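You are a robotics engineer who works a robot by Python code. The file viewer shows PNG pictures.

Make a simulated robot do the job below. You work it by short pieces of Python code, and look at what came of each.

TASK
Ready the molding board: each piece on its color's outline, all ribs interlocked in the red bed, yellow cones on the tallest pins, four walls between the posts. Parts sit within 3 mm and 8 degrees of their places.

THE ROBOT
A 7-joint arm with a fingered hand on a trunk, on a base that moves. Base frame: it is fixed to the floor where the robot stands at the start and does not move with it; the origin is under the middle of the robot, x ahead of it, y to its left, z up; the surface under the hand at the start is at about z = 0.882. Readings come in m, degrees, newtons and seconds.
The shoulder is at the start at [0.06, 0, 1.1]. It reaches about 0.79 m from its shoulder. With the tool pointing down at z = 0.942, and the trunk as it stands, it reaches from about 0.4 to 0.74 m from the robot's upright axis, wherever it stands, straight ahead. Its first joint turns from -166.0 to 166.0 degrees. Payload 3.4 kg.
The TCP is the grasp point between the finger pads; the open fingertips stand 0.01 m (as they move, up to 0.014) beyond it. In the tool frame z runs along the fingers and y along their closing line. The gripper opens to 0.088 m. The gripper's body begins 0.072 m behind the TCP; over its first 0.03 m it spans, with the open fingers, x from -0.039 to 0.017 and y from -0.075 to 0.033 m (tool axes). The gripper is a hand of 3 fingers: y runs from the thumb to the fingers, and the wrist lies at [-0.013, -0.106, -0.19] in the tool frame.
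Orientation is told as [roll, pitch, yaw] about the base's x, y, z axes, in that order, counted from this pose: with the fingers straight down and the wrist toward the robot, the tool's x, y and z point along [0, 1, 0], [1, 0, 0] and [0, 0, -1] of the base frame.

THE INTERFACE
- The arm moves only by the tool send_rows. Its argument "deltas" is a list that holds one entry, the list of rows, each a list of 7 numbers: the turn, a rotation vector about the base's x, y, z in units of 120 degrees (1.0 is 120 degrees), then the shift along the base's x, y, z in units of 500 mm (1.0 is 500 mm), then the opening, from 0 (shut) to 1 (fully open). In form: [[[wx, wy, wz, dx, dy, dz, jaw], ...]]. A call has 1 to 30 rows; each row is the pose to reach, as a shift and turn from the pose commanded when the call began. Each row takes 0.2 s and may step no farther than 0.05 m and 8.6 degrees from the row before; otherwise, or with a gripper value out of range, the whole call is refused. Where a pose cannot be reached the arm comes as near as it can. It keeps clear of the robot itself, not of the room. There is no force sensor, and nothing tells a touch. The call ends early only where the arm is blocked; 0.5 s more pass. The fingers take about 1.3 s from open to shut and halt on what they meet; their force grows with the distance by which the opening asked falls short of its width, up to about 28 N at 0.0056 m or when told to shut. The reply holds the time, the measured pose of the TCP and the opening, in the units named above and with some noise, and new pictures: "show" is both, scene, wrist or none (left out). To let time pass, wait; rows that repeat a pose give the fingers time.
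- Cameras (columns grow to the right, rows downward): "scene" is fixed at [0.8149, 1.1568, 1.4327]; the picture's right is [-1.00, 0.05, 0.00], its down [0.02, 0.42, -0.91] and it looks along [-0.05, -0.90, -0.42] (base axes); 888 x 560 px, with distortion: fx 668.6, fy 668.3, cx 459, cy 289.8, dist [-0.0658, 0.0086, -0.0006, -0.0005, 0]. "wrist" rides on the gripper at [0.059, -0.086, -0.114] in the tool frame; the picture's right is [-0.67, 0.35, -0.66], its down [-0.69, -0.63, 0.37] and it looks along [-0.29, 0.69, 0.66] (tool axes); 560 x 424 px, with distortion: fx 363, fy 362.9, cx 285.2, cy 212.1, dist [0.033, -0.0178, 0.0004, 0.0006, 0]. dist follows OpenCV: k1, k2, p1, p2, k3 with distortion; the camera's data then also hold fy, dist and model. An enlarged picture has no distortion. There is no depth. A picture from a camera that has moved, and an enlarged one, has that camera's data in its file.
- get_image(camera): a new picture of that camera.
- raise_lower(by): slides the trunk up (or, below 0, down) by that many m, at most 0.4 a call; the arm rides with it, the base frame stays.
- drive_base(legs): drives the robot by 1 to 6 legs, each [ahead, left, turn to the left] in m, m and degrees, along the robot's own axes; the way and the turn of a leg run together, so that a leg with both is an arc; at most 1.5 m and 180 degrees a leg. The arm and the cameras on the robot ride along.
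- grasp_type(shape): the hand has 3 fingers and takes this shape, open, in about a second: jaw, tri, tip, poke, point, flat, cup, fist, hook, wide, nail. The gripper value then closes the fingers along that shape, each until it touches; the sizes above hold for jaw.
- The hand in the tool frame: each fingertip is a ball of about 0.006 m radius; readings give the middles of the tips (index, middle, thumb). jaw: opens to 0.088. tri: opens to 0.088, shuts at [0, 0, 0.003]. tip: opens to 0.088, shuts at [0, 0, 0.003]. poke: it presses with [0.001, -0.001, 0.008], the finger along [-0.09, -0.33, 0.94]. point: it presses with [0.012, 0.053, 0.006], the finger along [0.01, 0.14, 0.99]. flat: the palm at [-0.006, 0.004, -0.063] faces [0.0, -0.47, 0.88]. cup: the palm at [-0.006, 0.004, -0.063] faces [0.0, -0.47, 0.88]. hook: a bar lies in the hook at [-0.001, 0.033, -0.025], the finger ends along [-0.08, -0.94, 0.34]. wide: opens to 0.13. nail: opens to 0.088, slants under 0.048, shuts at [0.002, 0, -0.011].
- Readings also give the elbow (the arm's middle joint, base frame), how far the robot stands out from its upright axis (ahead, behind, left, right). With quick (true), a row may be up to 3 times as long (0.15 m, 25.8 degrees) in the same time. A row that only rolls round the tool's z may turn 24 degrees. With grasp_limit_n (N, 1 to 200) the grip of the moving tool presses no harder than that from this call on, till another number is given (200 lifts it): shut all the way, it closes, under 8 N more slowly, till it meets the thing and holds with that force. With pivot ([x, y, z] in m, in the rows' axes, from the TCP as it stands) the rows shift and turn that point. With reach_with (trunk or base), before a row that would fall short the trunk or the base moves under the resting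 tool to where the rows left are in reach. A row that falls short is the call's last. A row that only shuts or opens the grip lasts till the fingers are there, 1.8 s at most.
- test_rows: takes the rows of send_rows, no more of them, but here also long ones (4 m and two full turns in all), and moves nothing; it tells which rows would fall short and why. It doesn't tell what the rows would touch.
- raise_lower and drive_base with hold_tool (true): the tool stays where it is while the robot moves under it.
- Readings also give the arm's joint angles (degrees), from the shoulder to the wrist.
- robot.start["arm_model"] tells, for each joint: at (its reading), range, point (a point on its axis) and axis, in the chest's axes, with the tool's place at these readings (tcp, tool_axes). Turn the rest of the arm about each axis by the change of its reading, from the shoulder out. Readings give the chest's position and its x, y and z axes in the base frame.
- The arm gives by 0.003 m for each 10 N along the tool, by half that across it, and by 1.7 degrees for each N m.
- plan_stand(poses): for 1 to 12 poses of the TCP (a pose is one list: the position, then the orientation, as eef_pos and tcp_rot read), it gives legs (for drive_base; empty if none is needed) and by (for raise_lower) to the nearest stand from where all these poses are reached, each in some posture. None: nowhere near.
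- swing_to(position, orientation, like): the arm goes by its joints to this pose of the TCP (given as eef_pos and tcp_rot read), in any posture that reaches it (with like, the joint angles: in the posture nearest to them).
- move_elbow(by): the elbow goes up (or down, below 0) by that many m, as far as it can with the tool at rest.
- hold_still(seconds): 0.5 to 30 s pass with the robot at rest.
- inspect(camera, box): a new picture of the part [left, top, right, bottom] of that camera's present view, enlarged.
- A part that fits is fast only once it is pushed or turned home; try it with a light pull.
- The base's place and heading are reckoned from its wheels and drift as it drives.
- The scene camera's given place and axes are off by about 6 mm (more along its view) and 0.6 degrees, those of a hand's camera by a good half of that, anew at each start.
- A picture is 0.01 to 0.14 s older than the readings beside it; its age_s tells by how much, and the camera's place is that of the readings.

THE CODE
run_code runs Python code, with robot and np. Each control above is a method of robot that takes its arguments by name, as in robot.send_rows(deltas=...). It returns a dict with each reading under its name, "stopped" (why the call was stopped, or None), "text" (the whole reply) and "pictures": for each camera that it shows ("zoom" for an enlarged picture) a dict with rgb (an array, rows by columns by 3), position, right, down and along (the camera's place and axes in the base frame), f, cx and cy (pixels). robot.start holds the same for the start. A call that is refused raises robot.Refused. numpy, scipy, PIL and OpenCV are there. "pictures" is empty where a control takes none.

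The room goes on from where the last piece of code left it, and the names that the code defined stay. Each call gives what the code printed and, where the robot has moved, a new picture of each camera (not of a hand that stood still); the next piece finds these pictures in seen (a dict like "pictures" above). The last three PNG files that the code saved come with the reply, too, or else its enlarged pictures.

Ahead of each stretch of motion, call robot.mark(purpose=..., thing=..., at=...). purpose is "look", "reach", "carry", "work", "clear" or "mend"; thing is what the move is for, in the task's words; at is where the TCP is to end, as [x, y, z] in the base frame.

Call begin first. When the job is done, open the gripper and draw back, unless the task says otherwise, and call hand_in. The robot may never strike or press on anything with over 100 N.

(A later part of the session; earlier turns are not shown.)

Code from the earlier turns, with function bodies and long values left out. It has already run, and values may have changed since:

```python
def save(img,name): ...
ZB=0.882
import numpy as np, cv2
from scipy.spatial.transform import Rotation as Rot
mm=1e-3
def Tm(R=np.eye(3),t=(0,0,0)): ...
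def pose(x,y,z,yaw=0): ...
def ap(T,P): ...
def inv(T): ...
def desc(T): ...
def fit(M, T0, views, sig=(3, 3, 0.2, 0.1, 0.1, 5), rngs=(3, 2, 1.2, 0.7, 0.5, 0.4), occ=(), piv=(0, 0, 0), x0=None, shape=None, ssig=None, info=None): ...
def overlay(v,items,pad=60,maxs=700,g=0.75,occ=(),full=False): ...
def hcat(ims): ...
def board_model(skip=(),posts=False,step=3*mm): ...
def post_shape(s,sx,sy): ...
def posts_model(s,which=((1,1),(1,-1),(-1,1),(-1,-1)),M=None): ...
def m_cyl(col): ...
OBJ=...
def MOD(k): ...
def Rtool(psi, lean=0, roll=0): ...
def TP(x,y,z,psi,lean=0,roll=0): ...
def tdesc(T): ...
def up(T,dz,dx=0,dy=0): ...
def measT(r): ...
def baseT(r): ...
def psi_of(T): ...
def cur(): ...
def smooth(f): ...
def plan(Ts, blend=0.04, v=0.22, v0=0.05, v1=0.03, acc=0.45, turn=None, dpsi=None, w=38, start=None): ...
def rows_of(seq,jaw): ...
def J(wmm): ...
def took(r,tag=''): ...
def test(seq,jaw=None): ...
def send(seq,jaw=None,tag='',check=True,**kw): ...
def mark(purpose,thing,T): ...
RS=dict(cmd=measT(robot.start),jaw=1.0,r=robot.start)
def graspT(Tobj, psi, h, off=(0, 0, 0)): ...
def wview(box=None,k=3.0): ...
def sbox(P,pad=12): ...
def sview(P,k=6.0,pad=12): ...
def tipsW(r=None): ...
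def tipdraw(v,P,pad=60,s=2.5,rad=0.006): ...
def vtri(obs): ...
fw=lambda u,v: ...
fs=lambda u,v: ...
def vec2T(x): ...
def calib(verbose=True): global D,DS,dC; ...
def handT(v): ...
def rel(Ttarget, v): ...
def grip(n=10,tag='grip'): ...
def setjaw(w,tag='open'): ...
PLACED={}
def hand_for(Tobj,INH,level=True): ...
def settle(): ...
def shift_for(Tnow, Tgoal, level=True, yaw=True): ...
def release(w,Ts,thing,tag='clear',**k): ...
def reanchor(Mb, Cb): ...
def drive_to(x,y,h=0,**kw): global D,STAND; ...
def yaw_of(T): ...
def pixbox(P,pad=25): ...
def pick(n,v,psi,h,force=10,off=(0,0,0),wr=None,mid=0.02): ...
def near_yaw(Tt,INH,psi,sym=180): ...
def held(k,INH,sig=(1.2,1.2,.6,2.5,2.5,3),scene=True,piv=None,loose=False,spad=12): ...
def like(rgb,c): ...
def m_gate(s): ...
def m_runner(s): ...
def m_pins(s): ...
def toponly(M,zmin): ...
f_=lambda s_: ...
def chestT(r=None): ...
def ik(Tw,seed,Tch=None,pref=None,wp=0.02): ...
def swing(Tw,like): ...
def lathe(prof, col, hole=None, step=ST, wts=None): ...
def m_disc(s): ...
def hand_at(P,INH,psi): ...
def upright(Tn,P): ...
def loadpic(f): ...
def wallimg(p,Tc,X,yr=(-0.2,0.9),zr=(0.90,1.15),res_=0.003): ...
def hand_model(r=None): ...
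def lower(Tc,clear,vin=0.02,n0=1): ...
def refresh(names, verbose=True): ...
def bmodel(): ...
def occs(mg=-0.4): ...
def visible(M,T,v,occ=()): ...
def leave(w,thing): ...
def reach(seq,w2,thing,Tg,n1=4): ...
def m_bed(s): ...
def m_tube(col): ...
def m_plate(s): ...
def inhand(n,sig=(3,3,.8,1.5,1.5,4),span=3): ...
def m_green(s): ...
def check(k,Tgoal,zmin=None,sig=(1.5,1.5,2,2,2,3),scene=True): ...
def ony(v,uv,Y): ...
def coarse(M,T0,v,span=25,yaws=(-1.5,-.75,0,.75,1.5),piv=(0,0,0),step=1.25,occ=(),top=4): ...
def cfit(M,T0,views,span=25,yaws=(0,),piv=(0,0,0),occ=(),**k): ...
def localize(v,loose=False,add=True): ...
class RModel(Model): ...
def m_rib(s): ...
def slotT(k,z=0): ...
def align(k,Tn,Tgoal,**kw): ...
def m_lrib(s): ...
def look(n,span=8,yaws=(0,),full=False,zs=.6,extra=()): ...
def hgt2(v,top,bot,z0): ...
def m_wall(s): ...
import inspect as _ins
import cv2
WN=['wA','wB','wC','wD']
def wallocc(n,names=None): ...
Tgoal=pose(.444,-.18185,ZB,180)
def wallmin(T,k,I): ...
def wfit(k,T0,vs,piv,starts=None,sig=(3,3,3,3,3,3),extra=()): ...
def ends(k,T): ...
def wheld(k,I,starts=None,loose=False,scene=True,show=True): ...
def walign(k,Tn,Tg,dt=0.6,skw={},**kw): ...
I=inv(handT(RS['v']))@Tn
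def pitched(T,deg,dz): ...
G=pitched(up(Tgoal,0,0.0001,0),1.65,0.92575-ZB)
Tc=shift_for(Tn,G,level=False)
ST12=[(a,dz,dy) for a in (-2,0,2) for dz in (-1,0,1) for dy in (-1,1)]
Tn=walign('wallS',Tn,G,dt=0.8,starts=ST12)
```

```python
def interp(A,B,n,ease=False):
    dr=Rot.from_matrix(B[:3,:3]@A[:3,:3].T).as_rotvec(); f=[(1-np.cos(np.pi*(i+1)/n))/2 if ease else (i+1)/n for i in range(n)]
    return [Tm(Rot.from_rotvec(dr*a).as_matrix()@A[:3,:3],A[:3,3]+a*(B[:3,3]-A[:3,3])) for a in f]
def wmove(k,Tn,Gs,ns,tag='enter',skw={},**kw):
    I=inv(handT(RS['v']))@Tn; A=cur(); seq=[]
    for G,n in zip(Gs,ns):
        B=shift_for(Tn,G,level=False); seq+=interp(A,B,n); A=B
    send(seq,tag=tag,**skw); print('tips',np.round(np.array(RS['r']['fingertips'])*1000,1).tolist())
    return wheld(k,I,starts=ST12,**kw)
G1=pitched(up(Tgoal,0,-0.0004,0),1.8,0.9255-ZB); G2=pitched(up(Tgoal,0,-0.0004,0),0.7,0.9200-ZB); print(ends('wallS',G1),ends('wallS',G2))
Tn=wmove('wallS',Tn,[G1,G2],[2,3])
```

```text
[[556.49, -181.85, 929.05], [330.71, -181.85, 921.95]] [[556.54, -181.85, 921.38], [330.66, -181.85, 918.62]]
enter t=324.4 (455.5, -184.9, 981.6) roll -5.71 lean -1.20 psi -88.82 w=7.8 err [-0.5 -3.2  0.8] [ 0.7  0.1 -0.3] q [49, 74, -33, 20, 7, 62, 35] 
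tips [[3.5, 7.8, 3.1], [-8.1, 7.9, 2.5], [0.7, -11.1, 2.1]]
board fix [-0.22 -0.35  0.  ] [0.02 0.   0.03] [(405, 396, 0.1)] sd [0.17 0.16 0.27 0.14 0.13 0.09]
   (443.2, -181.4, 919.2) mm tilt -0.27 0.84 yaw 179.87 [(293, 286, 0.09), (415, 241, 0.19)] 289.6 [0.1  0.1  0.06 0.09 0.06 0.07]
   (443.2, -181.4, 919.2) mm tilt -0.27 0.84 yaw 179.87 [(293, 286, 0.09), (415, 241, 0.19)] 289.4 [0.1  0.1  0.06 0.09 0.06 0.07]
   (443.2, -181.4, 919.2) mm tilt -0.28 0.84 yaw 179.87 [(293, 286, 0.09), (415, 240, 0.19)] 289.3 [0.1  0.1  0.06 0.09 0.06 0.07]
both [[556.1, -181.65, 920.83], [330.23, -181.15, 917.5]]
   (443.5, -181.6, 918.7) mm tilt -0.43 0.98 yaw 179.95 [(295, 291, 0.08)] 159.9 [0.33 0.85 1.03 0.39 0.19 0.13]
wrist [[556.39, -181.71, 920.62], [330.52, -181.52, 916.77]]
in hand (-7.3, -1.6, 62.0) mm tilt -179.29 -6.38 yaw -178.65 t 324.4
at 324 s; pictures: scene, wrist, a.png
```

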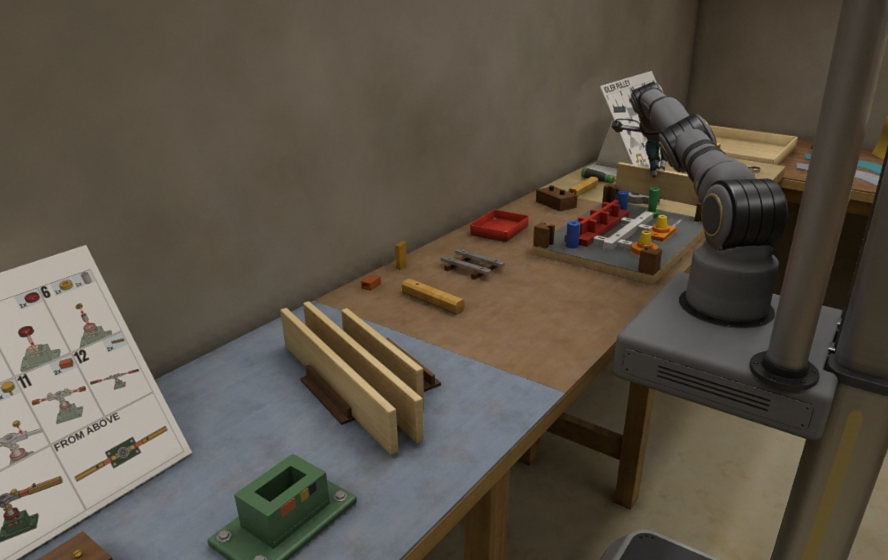

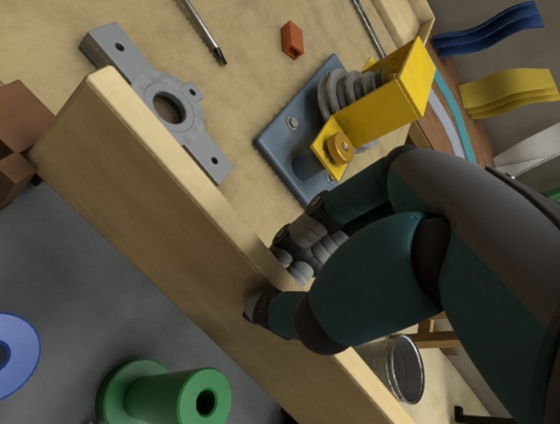

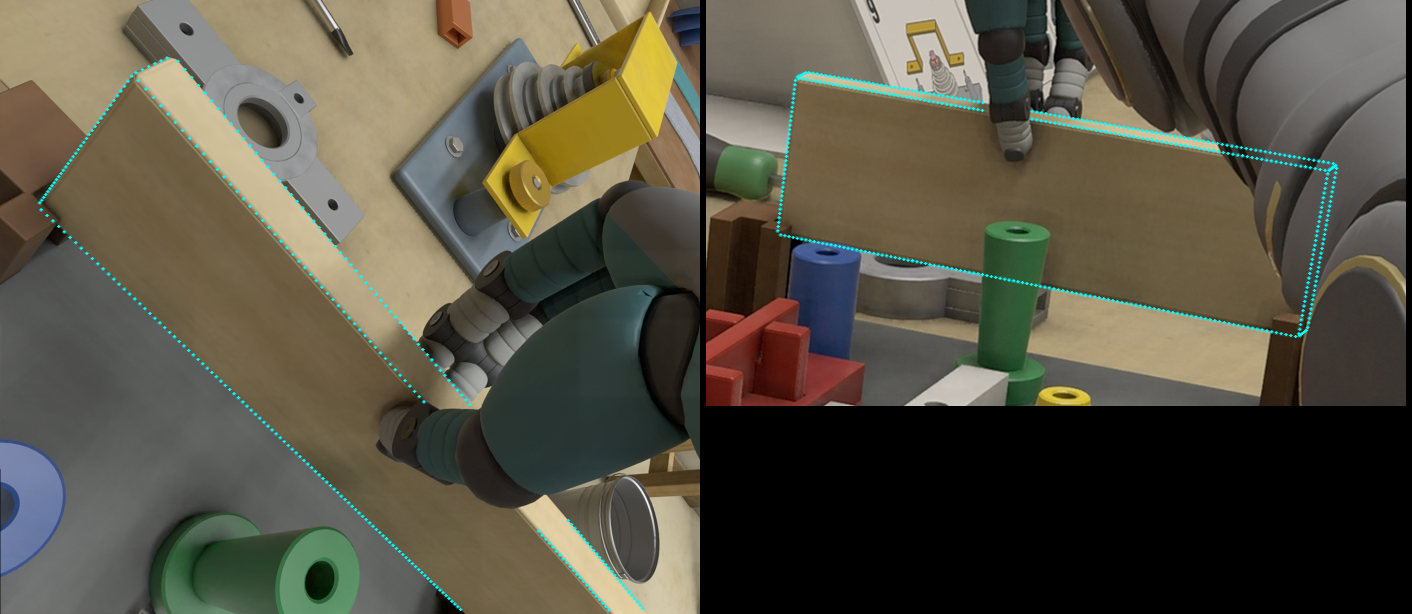

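```python
Bf=shift_for(Tn,up(Tgoal,-0.0003),level=False); Hf=up(Tgoal,-0.0003)@inv(inv(handT(RS['v']))@Tn)
gp=PLACED['green'][1][:3,3]; dmin=1
for s_ in hand_model().solids:
    for a in np.linspace(0,1,20):
        p=ap(Hf,s_[1]+(s_[2]-s_[1])*a); dr=max(np.hypot(*(p[:2]-gp[:2]))-0.013,0); dz=max(p[2]-0.952,0); dmin=min(dmin,np.hypot(dr,dz)-s_[3])
print('thumb to green',round(dmin*1000,1),tdesc(Bf))
G1=up(Tgoal,0.028,-0.0001); G2=up(Tgoal,0.004)
ok=test(interp(cur(),Bf,5))
if ok and dmin>0.004: Tn=wmove('wallS',Tn,[G1,G2,up(Tgoal,-0.0003)],[2,3,2],tag='lower')
```

```text
thumb to green 11.6 (457.7, -181.8, 943.2) roll -6.44 lean -0.21 psi -88.38
lower t=326.3 (457.4, -183.3, 943.8) roll -6.41 lean -0.50 psi -88.71 w=7.9 err [-0.3 -1.5  0.6] [ 0.3 -0.  -0.3] q [46, 75, -33, 26, 6, 56, 37] 
tips [[3.5, 7.8, 3.1], [-8.1, 7.9, 2.5], [0.7, -11.1, 2.1]]
board fix [ 0.7  -1.61 -0.08] [-0.06 -0.11 -0.01] [(439, 425, 0.11)] sd [0.09 0.13 0.21 0.15 0.11 0.08]
   (444.4, -182.0, 882.3) mm tilt -0.17 0.21 yaw -179.86 [(251, 245, 0.07), (338, 238, 0.25)] 223.2 [0.13 0.12 0.09 0.11 0.07 0.09]
   (444.4, -182.0, 882.3) mm tilt -0.17 0.21 yaw -179.86 [(251, 246, 0.07), (338, 239, 0.24)] 222.9 [0.13 0.12 0.09 0.11 0.07 0.09]
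   (444.4, -182.0, 882.3) mm tilt -0.18 0.21 yaw -179.86 [(251, 245, 0.07), (338, 240, 0.24)] 222.9 [0.13 0.12 0.09 0.11 0.07 0.09]
both [[557.37, -181.76, 882.69], [331.47, -182.31, 881.87]]
   (444.5, -182.1, 882.2) mm tilt -0.17 0.27 yaw -179.81 [(252, 241, 0.07)] 125.0 [0.35 0.93 1.11 0.42 0.29 0.23]
wrist [[557.43, -181.7, 882.77], [331.54, -182.43, 881.72]]
in hand (-6.8, -1.9, 62.3) mm tilt -179.83 -6.64 yaw -178.84 t 326.3
at 326 s; pictures: scene, wrist, a.png
```

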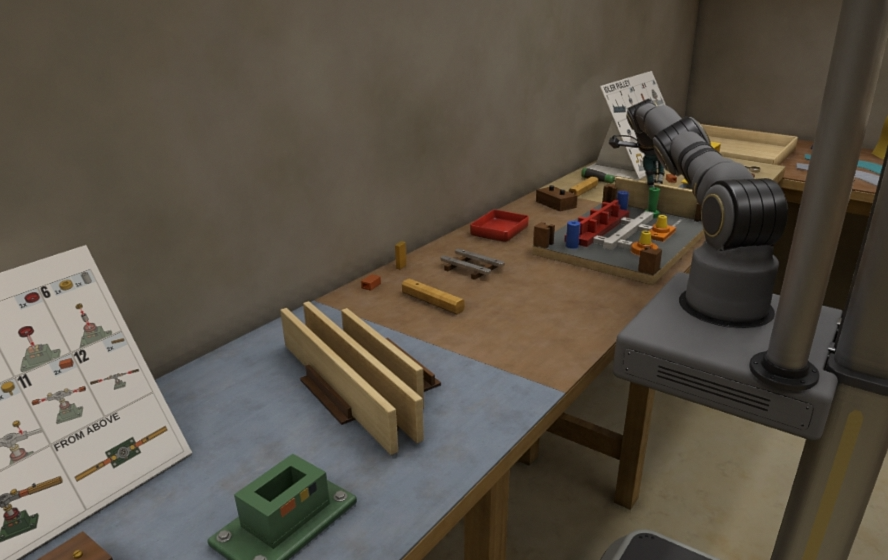

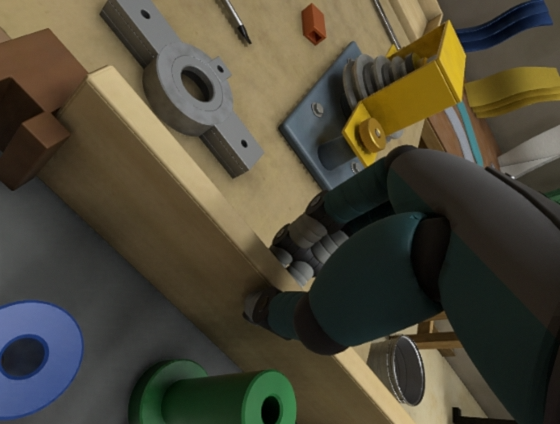

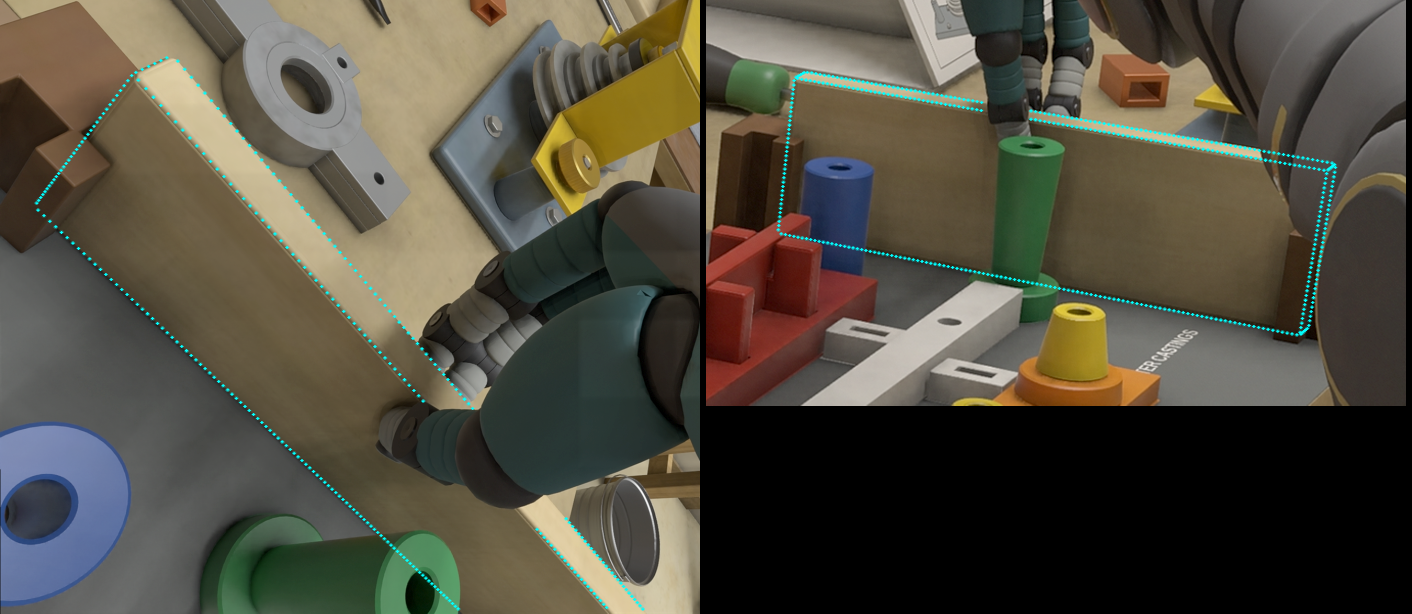

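```python
PLACED['wallR']=('wallS',pose(Tn[0,3],Tn[1,3],ZB,180)); WN.remove('wD')
for n in WN: OBJ[n][1]=up(OBJ[n][1],0.0004,-0.0029,0.0029)
Tg=graspT(OBJ['wB'][1],71.4,0.0605,(0.001,0,0)); H=up(Tg,0.045)
C=cur(); seq=plan([up(C,0.06),TP(.51,.36,1.005,0),H],blend=0.04,v=0.25,v0=0.06,v1=0.04,turn=(0.03,0.03),dpsi=71.4-psi_of(C)); print(len(seq),test(seq))
leave(20,'short wall')
reach(seq,21,'long wall',Tg,n1=0) if False else None
mark('reach','long wall',Tg); send(seq,J(20),tag='hover')
print(np.round(np.array(RS['r']['fingertips'])*1000,1).tolist())
v=look('wB',span=8,yaws=(-.5,0,.5),full=True,extra=wallocc('wB'))
```

```text
26 True
open t=327.6 (457.0, -183.5, 943.9) roll -6.41 lean -0.50 psi -88.71 w=20.3 err [-0.7 -1.7  0.7] [ 0.3 -0.  -0.3] q [46, 75, -33, 26, 6, 56, 37] 
hover t=333.9 (537.9, 807.3, 971.9) roll -0.19 lean -0.50 psi 71.29 w=20.0 err [ 0.9 -2.2 -1.6] [-0.5 -0.  -0.1] q [-41, 46, -4, 67, 34, 39, -53] 
[[5.0, 14.5, 3.5], [-8.8, 16.3, 3.1], [-0.4, -16.6, 1.6]]
wB (537.7, 810.0, 865.2) mm tilt -0.01 0.01 yaw -18.64 moved [0.4 1.2 0.2] [(308, 229, 0.05)] [9.48 3.2  0.44 0.09 0.09 0.06]
at 334 s; pictures: scene, wrist, a.png
```

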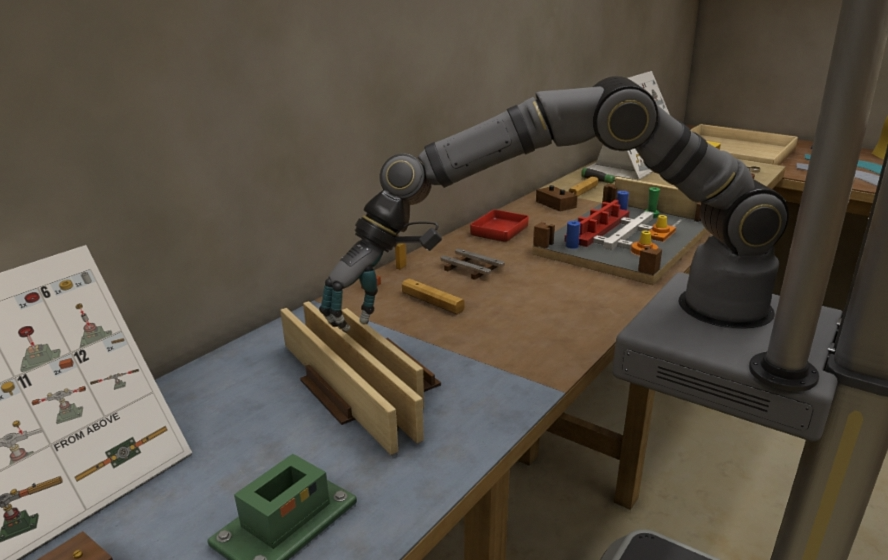

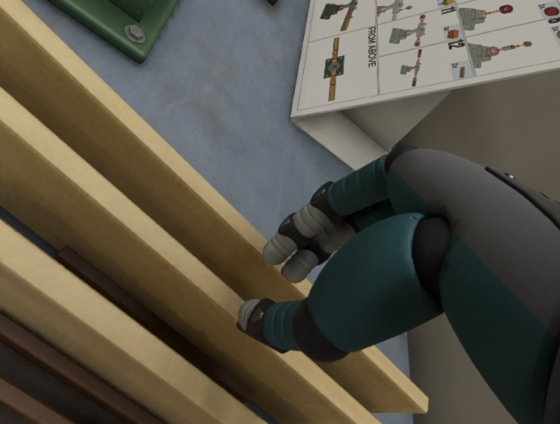

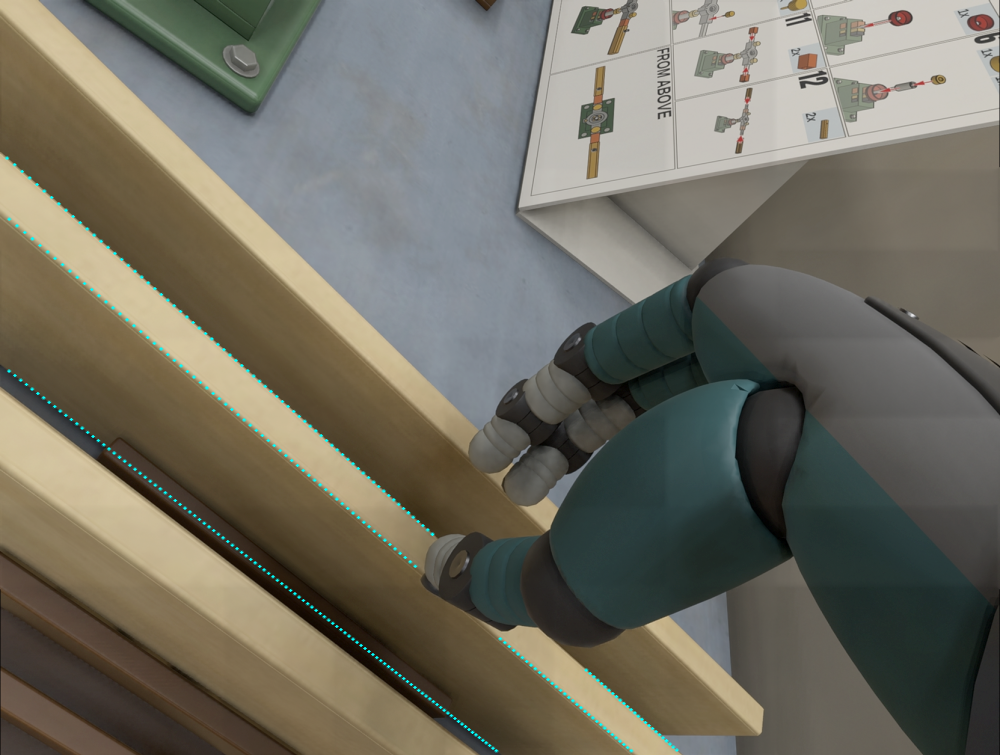

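```python
P=np.vstack([ap(OBJ[n][1],MOD(OBJ[n][0]).all(np.array([0,0,1.]))[:,:3]) for n in WN]); s=sview(P,k=4.0); s['occ']=[(hand_model(),handT(v),4*mm)]
SC={}
for n in WN:
    o=fit(MOD(OBJ[n][0]),up(OBJ[n][1],0,0.0028,-0.0035),[s],sig=(3,3,.05,.05,.05,1),rngs=(2,1.2,.7,.5),occ=wallocc(n)); print('scene',n,desc(o['T']),o['stats']); SC[n]=o['T']
v['occ']=[(hand_model(),handT(v),1*mm)]
oA=cfit(MOD('wallL'),OBJ['wA'][1],[v],span=6,sig=(10,10,.4,.1,.1,1),occ=wallocc('wA')); print('wrist wA',desc(oA['T']),oA['stats'],np.round(oA['sd'],2))
Bp=oA['T']@inv(SC['wA'])@SC['wB']; print('pred wB',desc(Bp),' rel',desc(inv(OBJ['wB'][1])@Bp))
save(overlay(v,[(MOD('wallL'),oA['T'],(0,255,255))],pad=90,maxs=1000,full=True),'a.png')
```

```text
scene wA (552.2, 844.3, 865.0) mm tilt -0.05 -0.03 yaw -18.56 [(657, 518, 0.17)]
scene wB (539.4, 806.6, 865.2) mm tilt -0.01 0.01 yaw -18.61 [(452, 399, 0.16)]
scene wC (526.5, 768.6, 865.0) mm tilt 0.00 -0.01 yaw -18.56 [(264, 253, 0.14)]
wrist wA (552.9, 847.4, 865.0) mm tilt -0.03 -0.02 yaw -18.63 [(268, 268, 0.05)] [0.87 0.22 0.39 0.1  0.1  0.09]
pred wB (540.1, 809.7, 865.2) mm tilt 0.01 0.02 yaw -18.69  rel (2.3, 0.4, -0.0) mm tilt 0.02 0.01 yaw -0.05
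at 334 s; pictures: a.png
```

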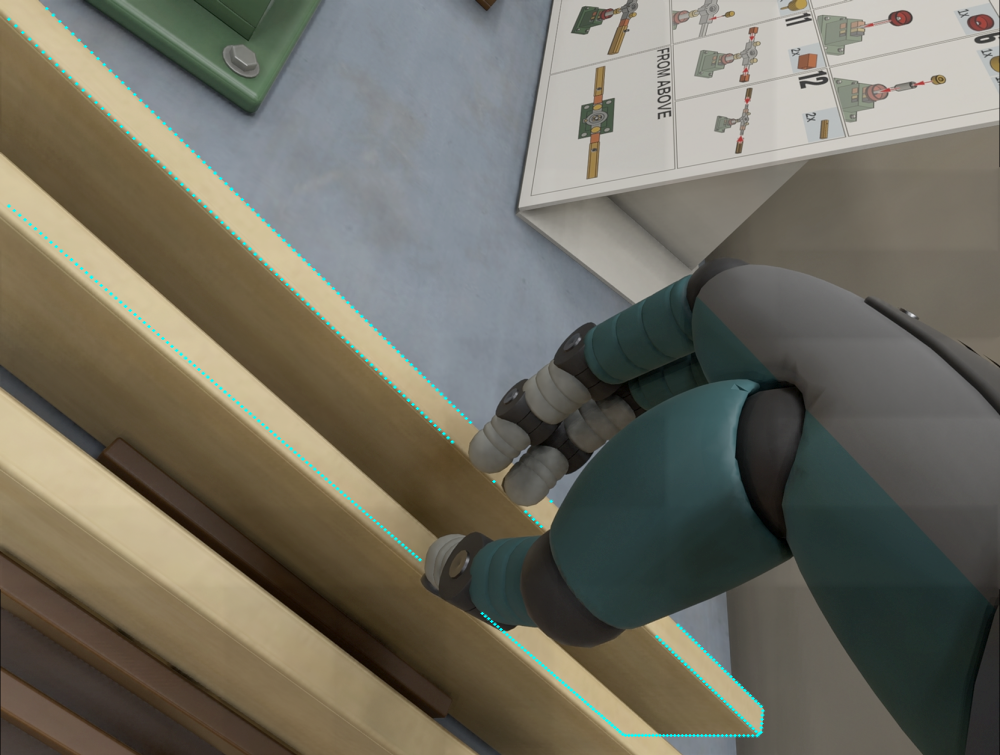

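```python
k_=v['rgb'].shape[1]/1000
a=v['rgb'][int(420*k_):int(480*k_),int(90*k_):int(170*k_)]; b=v['rgb'][int(675*k_):int(735*k_),int(400*k_):int(480*k_)]
save(hcat([cv2.resize(np.clip(x.astype(float)*2.2,0,255).astype(np.uint8),(640,480),interpolation=cv2.INTER_CUBIC) for x in (a,b)]),'a.png')
def onplane(v,uv,To,y):
    d=v['T'][:3,:3]@np.array([(uv[0]-v['cx'])/v['f'],(uv[1]-v['cy'])/v['f'],1]); o=ap(inv(To),v['T'][:3,3]); d=To[:3,:3].T@d; return (o+d*(y-o[1])/d[1])*1000
for y in (-0.0065,-0.007,-0.008):
    print(y,np.round(onplane(v,(120*k_,437*k_),OBJ['wB'][1],y),1),np.round(onplane(v,(451*k_,701*k_),OBJ['wB'][1],y),1))
```

```text
-0.0065 [-68.4  -6.5  15.3] [73.7 -6.5 13.5]
-0.007 [-68.3  -7.   16.5] [72.9 -7.  14.8]
-0.008 [-68.2  -8.   19.1] [71.2 -8.  17.4]
at 334 s; pictures: a.png
```

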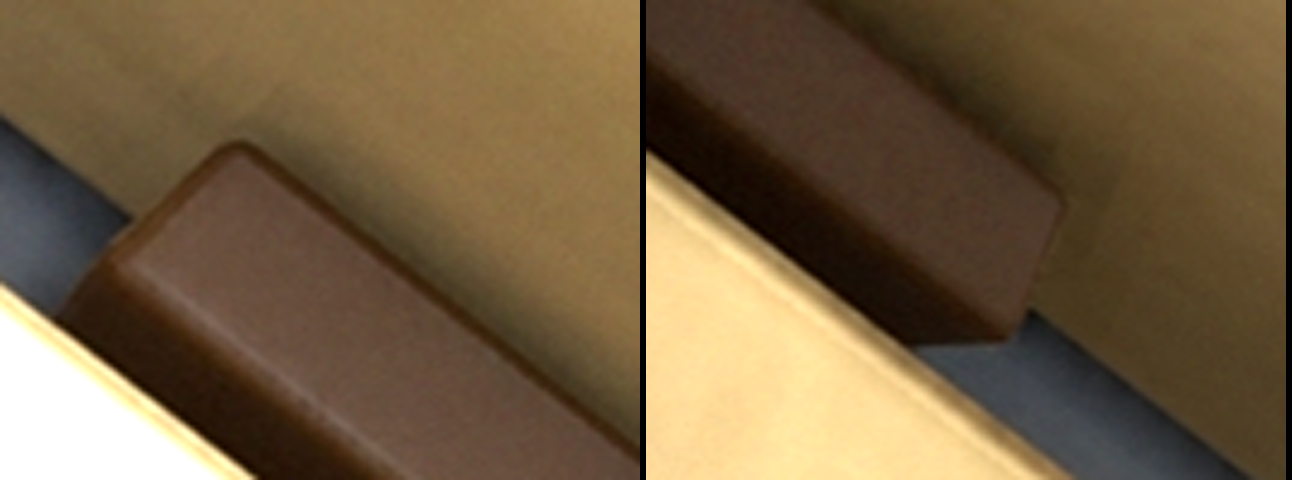

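```python
OBJ['wB'][1]=OBJ['wB'][1]@pose(0.002,0.0002,0,0)
for n in ('wA','wC'): OBJ[n][1]=OBJ['wB'][1]@inv(SC['wB'])@SC[n]
def wpick(n,v,psi,h,force,off,mid=0.02):
    k,T=OBJ[n]; Tg=graspT(T,psi,h,off); Tg[:3,3]-=Tg[:3,:3]@np.array([-0.0006,0,0]); Tc=rel(Tg,v); Tc=Tm(Rtool(psi_of(Tc)),Tc[:3,3])
    send(plan([up(Tc,mid),Tc],blend=0.012,v=0.12,v1=0.02,acc=0.25,turn=(0,mid*0.5)),tag='down')
    r=grip(force); assert 2<r['width']*1000<14
    M=MOD(k); settle(); vg=wview(); vg['occ']=[(hand_model(),handT(vg),1*mm)]
    Tg_=wfit(k,T,[vg],(0,0,h),starts=[(a,0,dy) for a in (-1.5,0,1.5) for dy in (-1.5,0,1.5)],sig=(1,1,.5,1.5,.2,1),extra=wallocc(n))
    # along its length the wall has not moved
    d=inv(T)@Tg_; Tg_=Tg_@pose(-d[0,3],0,0,0) if k=='wallL' else Tg_
    I=inv(handT(vg))@Tg_; print('in hand',desc(Tg_),'|',desc(I)); RS['v']=vg
    save(overlay(vg,[(M,Tg_,(0,255,255))],pad=90,maxs=900,full=True),'a.png'); return I
INH=wpick('wB',v,71.35,0.0605,13,(0.001,-0.0004,0))
```

```text
down t=335.2 (538.7, 810.0, 928.6) roll -0.19 lean -0.50 psi 71.19 w=20.0 err [ 1.7 -2.2 -0.9] [-0.5 -0.  -0.3] q [-40, 51, -1, 68, 35, 34, -56] 
grip t=336.4 (538.4, 810.1, 928.3) roll -0.19 lean -0.50 psi 71.29 w=7.9 err [ 1.3 -2.1 -1.2] [-0.5 -0.  -0.2] q [-40, 51, -1, 68, 35, 34, -56] 
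  tips [[4.2, 10.1, 3.2], [-10.5, 10.1, 3.3], [0.7, -9.5, 2.0]]
   (540.3, 810.8, 864.9) mm tilt 0.98 -0.16 yaw -19.00 [(215, 212, 0.08)] 95.0 [0.95 0.47 0.45 0.33 0.18 0.21]
   (540.2, 810.6, 865.2) mm tilt 1.06 -0.14 yaw -18.99 [(211, 210, 0.08)] 93.3 [0.95 0.47 0.45 0.33 0.18 0.2 ]
   (540.1, 810.5, 865.5) mm tilt 1.11 -0.13 yaw -18.99 [(217, 209, 0.11)] 91.4 [0.95 0.48 0.45 0.33 0.18 0.2 ]
in hand (540.1, 810.8, 864.9) mm tilt 0.98 -0.16 yaw -19.00 | (-1.2, 2.4, 62.2) mm tilt -178.55 -0.06 yaw -179.76
at 336 s; pictures: scene, wrist, a.png
```

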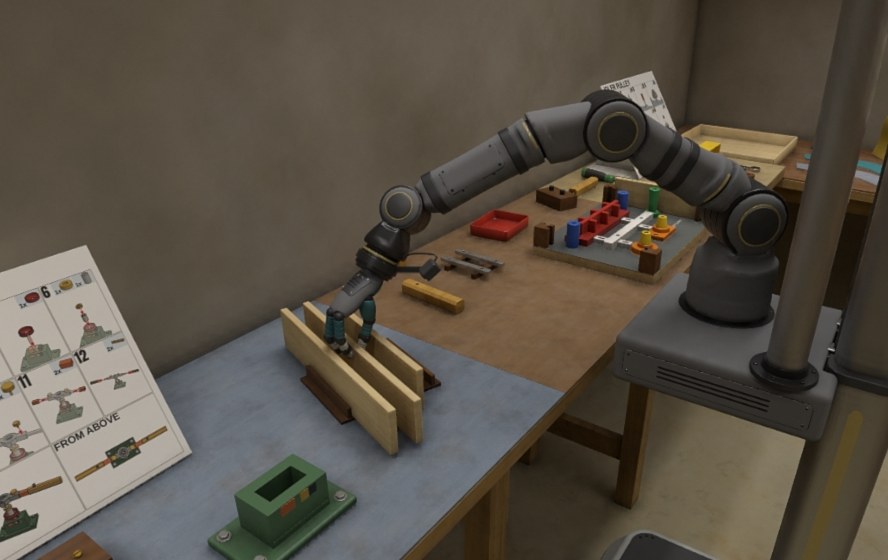

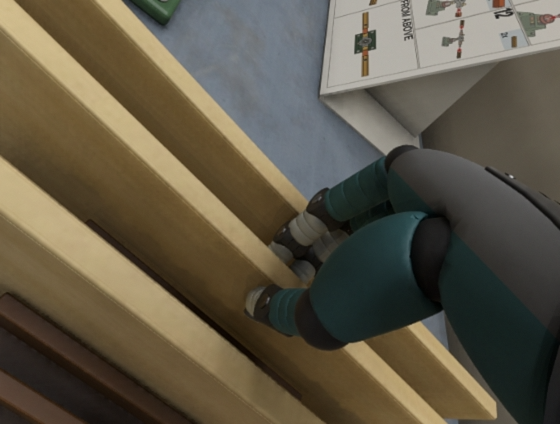

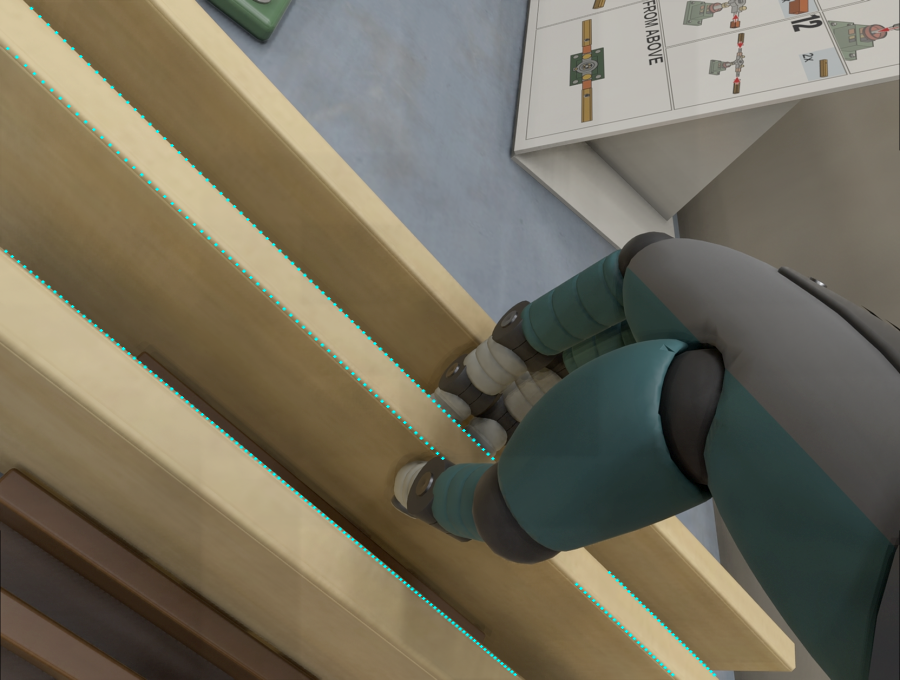

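```python
Tgoal=pose(.56585,0,ZB,-90)
Hh=hand_for(up(Tgoal,0.0447+0.011,0.001,0.003),INH); print(tdesc(Hh),test([Hh,hand_for(Tgoal,INH)]) if False else '')
C=cur(); zc=C[2,3]+0.115
seq=plan([up(C,0.115),TP(.545,.40,zc,0),up(Hh,zc-Hh[2,3]),Hh],blend=0.035,v=0.22,v0=0.04,v1=0.03,acc=0.3,turn=(0.095,0.10),w=30); print(len(seq),test(seq))
for T in seq[:6]+seq[-6:]: print(tdesc(T), np.round(wallmin(T,'wallL',INH)*1000).tolist())
mark('carry','long wall',hand_for(Tgoal,INH)); send(seq,tag='carry'); print('tips',np.round(np.array(RS['r']['fingertips'])*1000,1).tolist())
Tn=wheld('wallL',INH,starts=[(a,dz,dy) for a in (-3,-1.5,0,1.5) for dz in (-1,1) for dy in (-1,1)])
```

```text
(564.5, 4.2, 999.9) roll 0.00 lean -0.00 psi 0.24 
25 True
(537.1, 812.2, 944.3) roll -0.00 lean 0.00 psi 71.53 [[375.0, 870.0, 882.0], [703.0, 759.0, 882.0]]
(537.1, 812.2, 970.8) roll -0.00 lean 0.00 psi 71.53 [[375.0, 870.0, 909.0], [703.0, 759.0, 908.0]]
(537.1, 812.2, 1008.9) roll -0.00 lean 0.00 psi 71.53 [[375.0, 870.0, 947.0], [703.0, 759.0, 947.0]]
(537.5, 791.1, 1042.7) roll -0.00 lean 0.00 psi 70.06 [[377.0, 853.0, 981.0], [702.0, 733.0, 980.0]]
(538.3, 748.0, 1044.5) roll -0.00 lean 0.00 psi 67.23 [[381.0, 817.0, 983.0], [700.0, 682.0, 982.0]]
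(539.1, 704.6, 1044.5) roll -0.00 lean 0.00 psi 63.81 [[386.0, 783.0, 983.0], [696.0, 629.0, 982.0]]
(559.8, 98.1, 1044.5) roll -0.00 lean -0.00 psi 1.58 [[558.0, 270.0, 983.0], [566.0, -76.0, 982.0]]
(561.9, 57.0, 1044.5) roll -0.00 lean -0.00 psi 0.24 [[564.0, 229.0, 983.0], [564.0, -117.0, 982.0]]
(563.5, 24.0, 1042.3) roll -0.00 lean -0.00 psi 0.24 [[566.0, 196.0, 980.0], [566.0, -150.0, 980.0]]
(564.3, 6.7, 1025.5) roll -0.00 lean -0.00 psi 0.24 [[567.0, 178.0, 963.0], [567.0, -168.0, 963.0]]
(564.5, 4.2, 1008.7) roll -0.00 lean -0.00 psi 0.24 [[567.0, 176.0, 947.0], [567.0, -170.0, 946.0]]
(564.5, 4.2, 999.9) roll -0.00 lean -0.00 psi 0.24 [[567.0, 176.0, 938.0], [567.0, -170.0, 938.0]]
carry t=342.9 (563.5, 0.6, 1001.6) roll -0.20 lean -0.51 psi 0.29 w=7.1 err [-0.9 -3.7  1.7] [-0.2  0.5  0. ] q [32, 50, -33, 63, 63, 61, -76] 
tips [[5.6, 8.6, 3.4], [-8.9, 8.7, 2.7], [-1.1, -9.9, 2.3]]
board fix [ 0.47  0.2  -0.17] [-0.    0.03  0.  ] [(269, 153, 0.23)] sd [0.35 0.43 1.06 0.24 0.22 0.13]
   (563.2, -0.8, 938.8) mm tilt -1.47 -0.36 yaw -89.42 [(303, 293, 0.04), (586, 504, 0.2)] 442.4 [0.11 0.27 0.09 0.03 0.07 0.03]
   (563.2, -0.8, 938.8) mm tilt -1.47 -0.36 yaw -89.42 [(303, 293, 0.04), (586, 504, 0.2)] 442.4 [0.11 0.27 0.09 0.03 0.07 0.03]
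   (563.2, -0.8, 938.8) mm tilt -1.47 -0.36 yaw -89.42 [(303, 291, 0.04), (586, 504, 0.2)] 442.4 [0.11 0.27 0.09 0.03 0.07 0.03]
both [[561.42, 172.1, 937.67], [564.94, -173.78, 939.87]]
   (563.1, -1.0, 938.8) mm tilt -1.47 -0.48 yaw -89.48 [(301, 291, 0.03)] 188.9 [0.87 3.   1.09 0.17 0.39 0.12]
wrist [[561.57, 171.97, 937.39], [564.72, -173.9, 940.28]]
in hand (-1.3, -0.9, 61.6) mm tilt 179.13 0.25 yaw 179.71 t 342.9
at 343 s; pictures: scene, wrist, a.png
```

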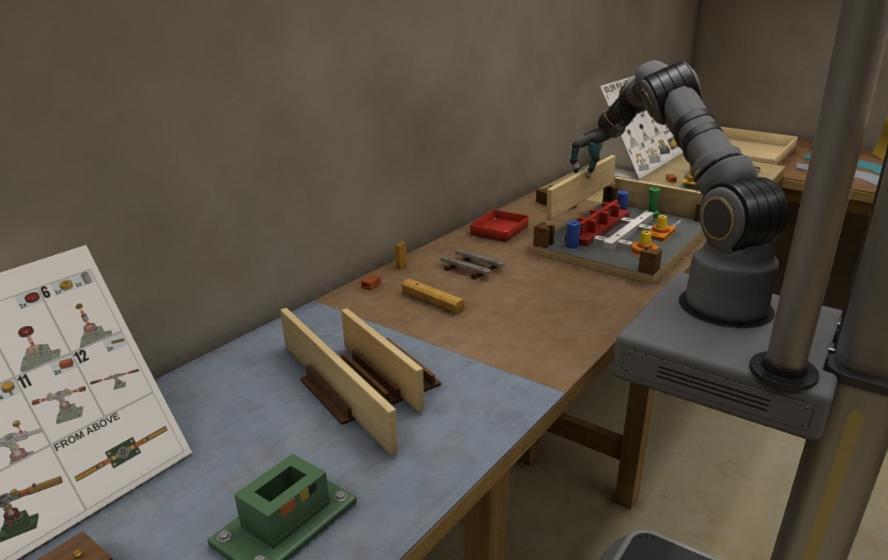

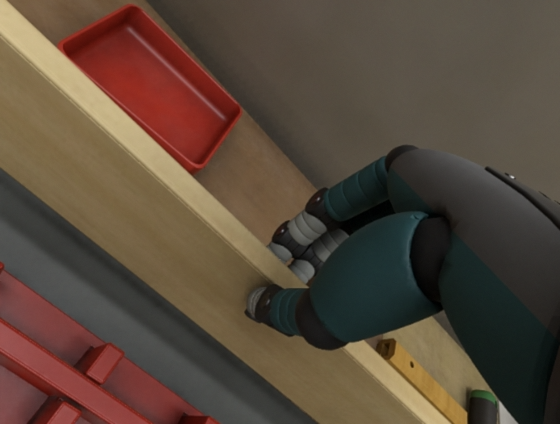

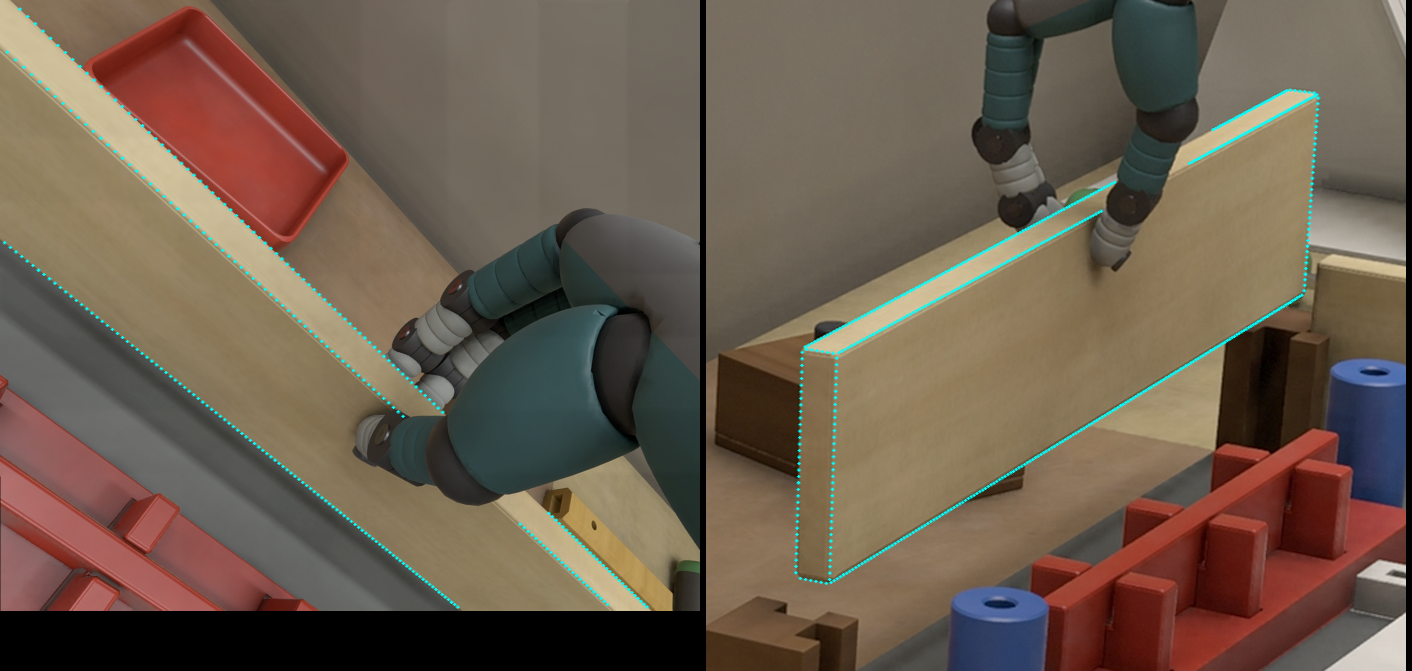

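```python
def wgoal(k,a,b,roll=0):
    # a: the -x end's bottom middle, b: the +x end's (mm)
    a=np.array(a)*mm;b=np.array(b)*mm;x=(b-a)/np.linalg.norm(b-a);y=np.cross([0,0,1],x);y/=np.linalg.norm(y)
    return Tm(np.c_[x,y,np.cross(x,y)]@Rot.from_euler('x',roll,degrees=True).as_matrix(),(a+b)/2)
G=wgoal('wallL',(565.85,172.0,928.7),(565.85,-173.9,932.0)); print(desc(G))
Tn=wmove('wallL',Tn,[G],[3],tag='align')
v=RS['v']; B=bmodel(); save(overlay(v,[(B,np.eye(4),(0,255,255))],pad=90,maxs=1000,full=True,occ=[(MOD('wallL'),Tn,0)]+occs()),'b.png')
```

```text
(565.9, -0.9, 930.4) mm tilt 0.00 -0.55 yaw -90.00
align t=343.8 (565.4, 2.9, 992.0) roll -0.20 lean 0.89 psi -0.21 w=7.1 err [-0.3 -1.4  0.6] [-0.   0.6  0.1] q [32, 49, -32, 65, 64, 58, -78] 
tips [[5.6, 8.6, 3.4], [-8.9, 8.7, 2.7], [-1.1, -9.9, 2.3]]
board fix [-0.63  0.06 -0.34] [ 0.01  0.06 -0.06] [(234, 144, 0.11)] sd [0.34 0.41 1.02 0.24 0.22 0.14]
   (565.8, 1.0, 930.8) mm tilt -0.22 -0.41 yaw -89.87 [(304, 292, 0.03), (585, 542, 0.15)] 468.5 [0.11 0.27 0.09 0.03 0.07 0.03]
   (565.8, 1.0, 930.8) mm tilt -0.23 -0.41 yaw -89.87 [(304, 292, 0.03), (585, 542, 0.15)] 468.5 [0.11 0.27 0.09 0.03 0.07 0.03]
   (565.8, 1.0, 930.8) mm tilt -0.22 -0.41 yaw -89.87 [(304, 292, 0.03), (585, 542, 0.15)] 468.5 [0.11 0.27 0.09 0.03 0.07 0.03]
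both [[565.37, 173.91, 929.53], [566.16, -171.98, 931.98]]
   (565.7, 1.0, 931.0) mm tilt -0.16 -0.40 yaw -89.87 [(304, 294, 0.03)] 191.9 [0.89 3.   1.07 0.16 0.39 0.12]
wrist [[565.27, 173.92, 929.74], [566.07, -171.97, 932.18]]
in hand (-1.4, -0.9, 61.7) mm tilt 179.05 0.30 yaw 179.65 t 343.8
at 344 s; pictures: scene, wrist, a.png, b.png
```

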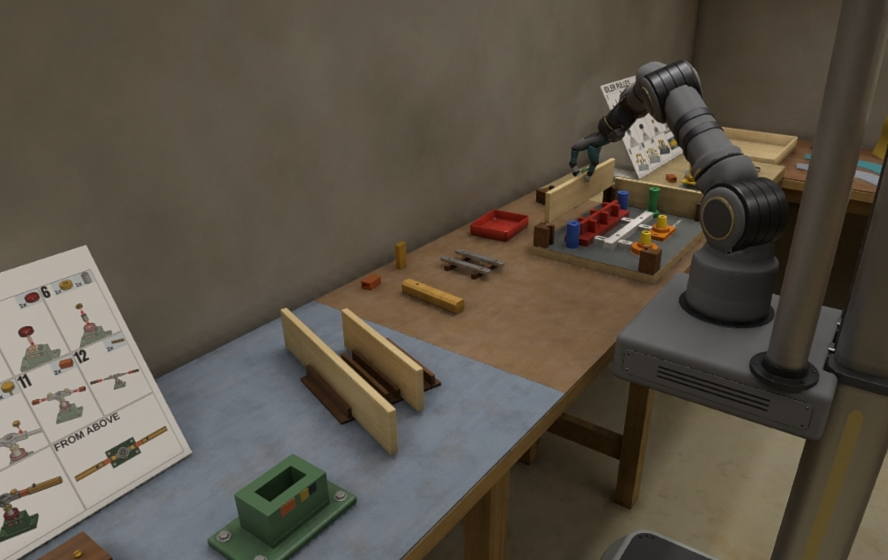

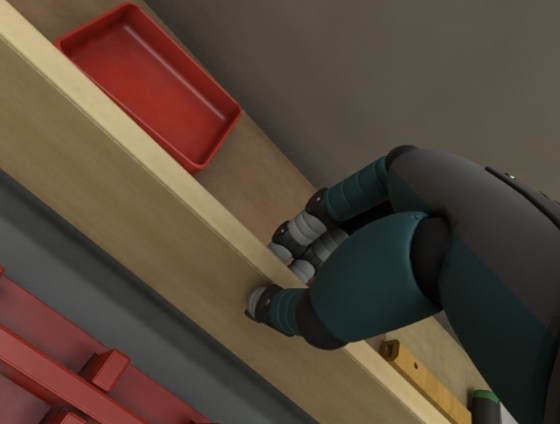

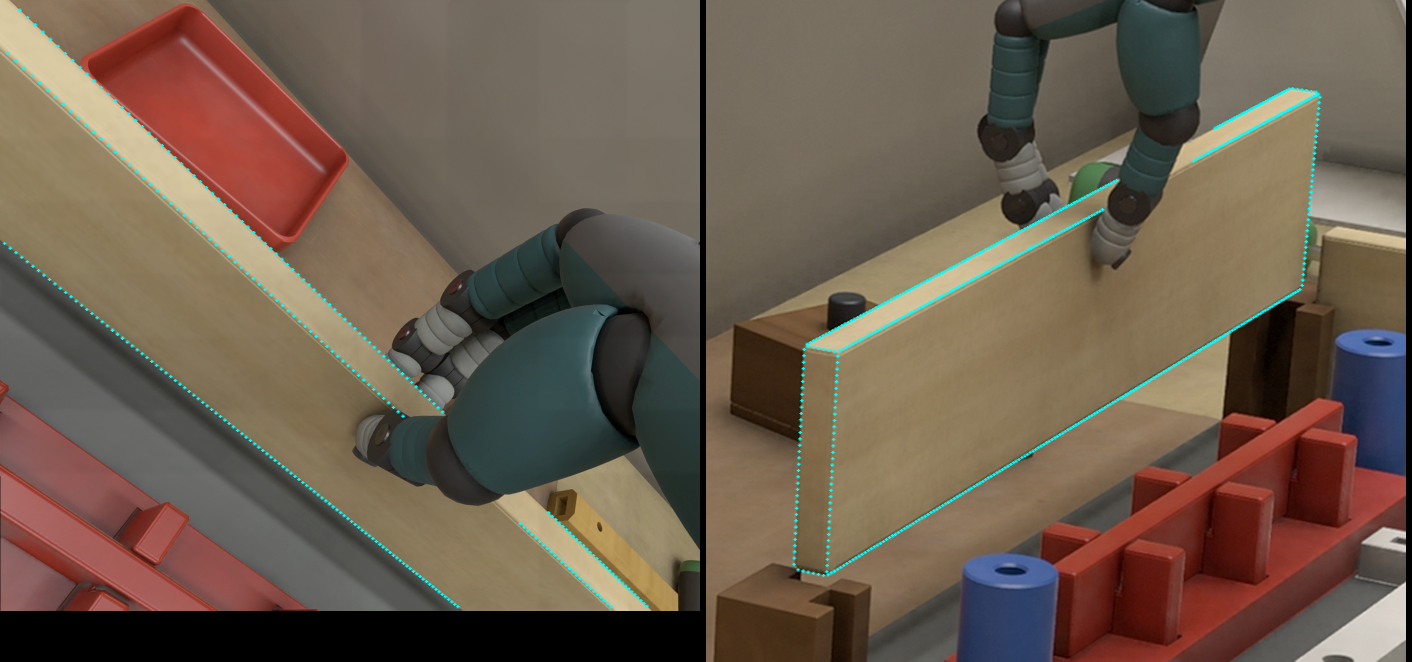

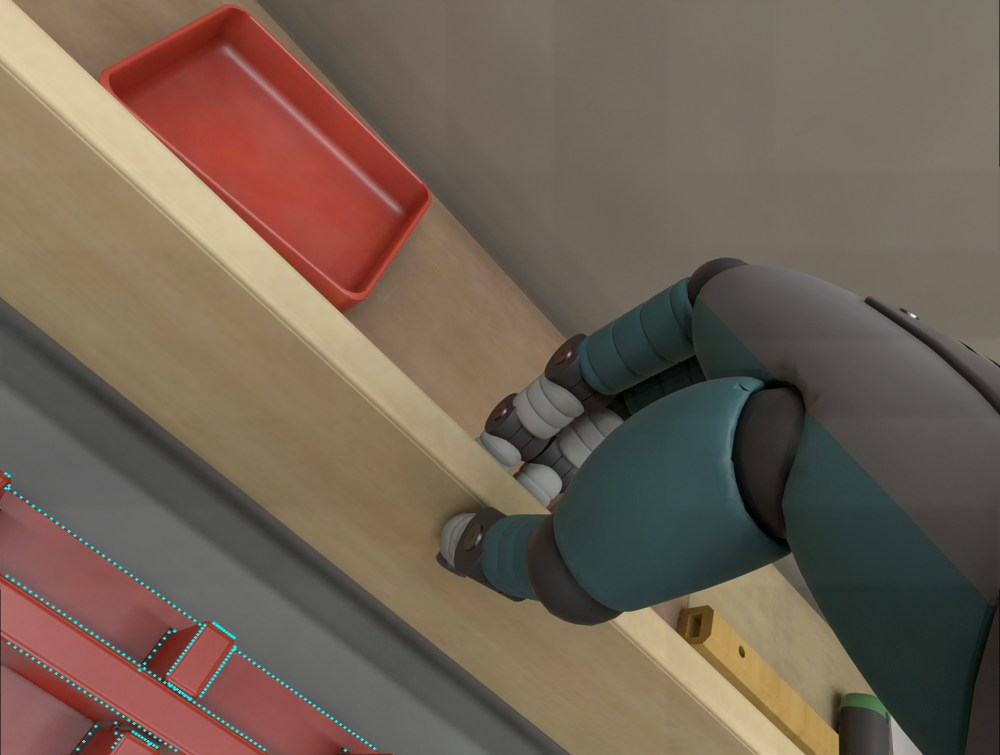

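```python
G1=wgoal('wallL',(565.85,172.3,928.2),(565.85,-173.6,931.5)); G2=wgoal('wallL',(565.85,172.3,923.5),(565.85,-173.6,928.5))
Tn=wmove('wallL',Tn,[G1,G2],[1,2],tag='enter')
```

```text
enter t=344.8 (565.7, 0.5, 986.8) roll -0.60 lean 1.19 psi -0.71 w=7.1 err [ 0.2 -2.6  0.2] [ 0.   0.5 -0.3] q [32, 49, -32, 66, 65, 57, -79] 
tips [[5.6, 8.6, 3.4], [-8.9, 8.7, 2.7], [-1.1, -9.9, 2.3]]
board fix [ 0.31 -0.6  -0.28] [-0.    0.03 -0.06] [(226, 138, 0.21)] sd [0.33 0.46 1.18 0.25 0.23 0.19]
   (566.5, -1.5, 925.8) mm tilt 0.28 -0.77 yaw -90.13 [(302, 292, 0.05), (572, 522, 0.14)] 460.6 [0.12 0.36 0.1  0.04 0.07 0.04]
   (566.5, -1.5, 925.8) mm tilt 0.28 -0.76 yaw -90.13 [(302, 292, 0.05), (572, 514, 0.14)] 460.5 [0.12 0.35 0.1  0.04 0.07 0.04]
   (566.5, -1.6, 925.8) mm tilt 0.28 -0.76 yaw -90.13 [(301, 291, 0.05), (572, 510, 0.15)] 460.1 [0.12 0.35 0.1  0.04 0.07 0.04]
both [[566.95, 171.44, 923.48], [566.14, -174.43, 928.12]]
   (566.7, -1.6, 925.6) mm tilt 0.22 -0.83 yaw -90.15 [(299, 293, 0.04)] 189.0 [0.91 3.   1.08 0.17 0.39 0.12]
wrist [[567.1, 171.36, 923.08], [566.21, -174.5, 928.11]]
in hand (-1.6, -1.3, 61.1) mm tilt 179.15 0.21 yaw 179.48 t 344.8
at 345 s; pictures: scene, wrist, a.png
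```

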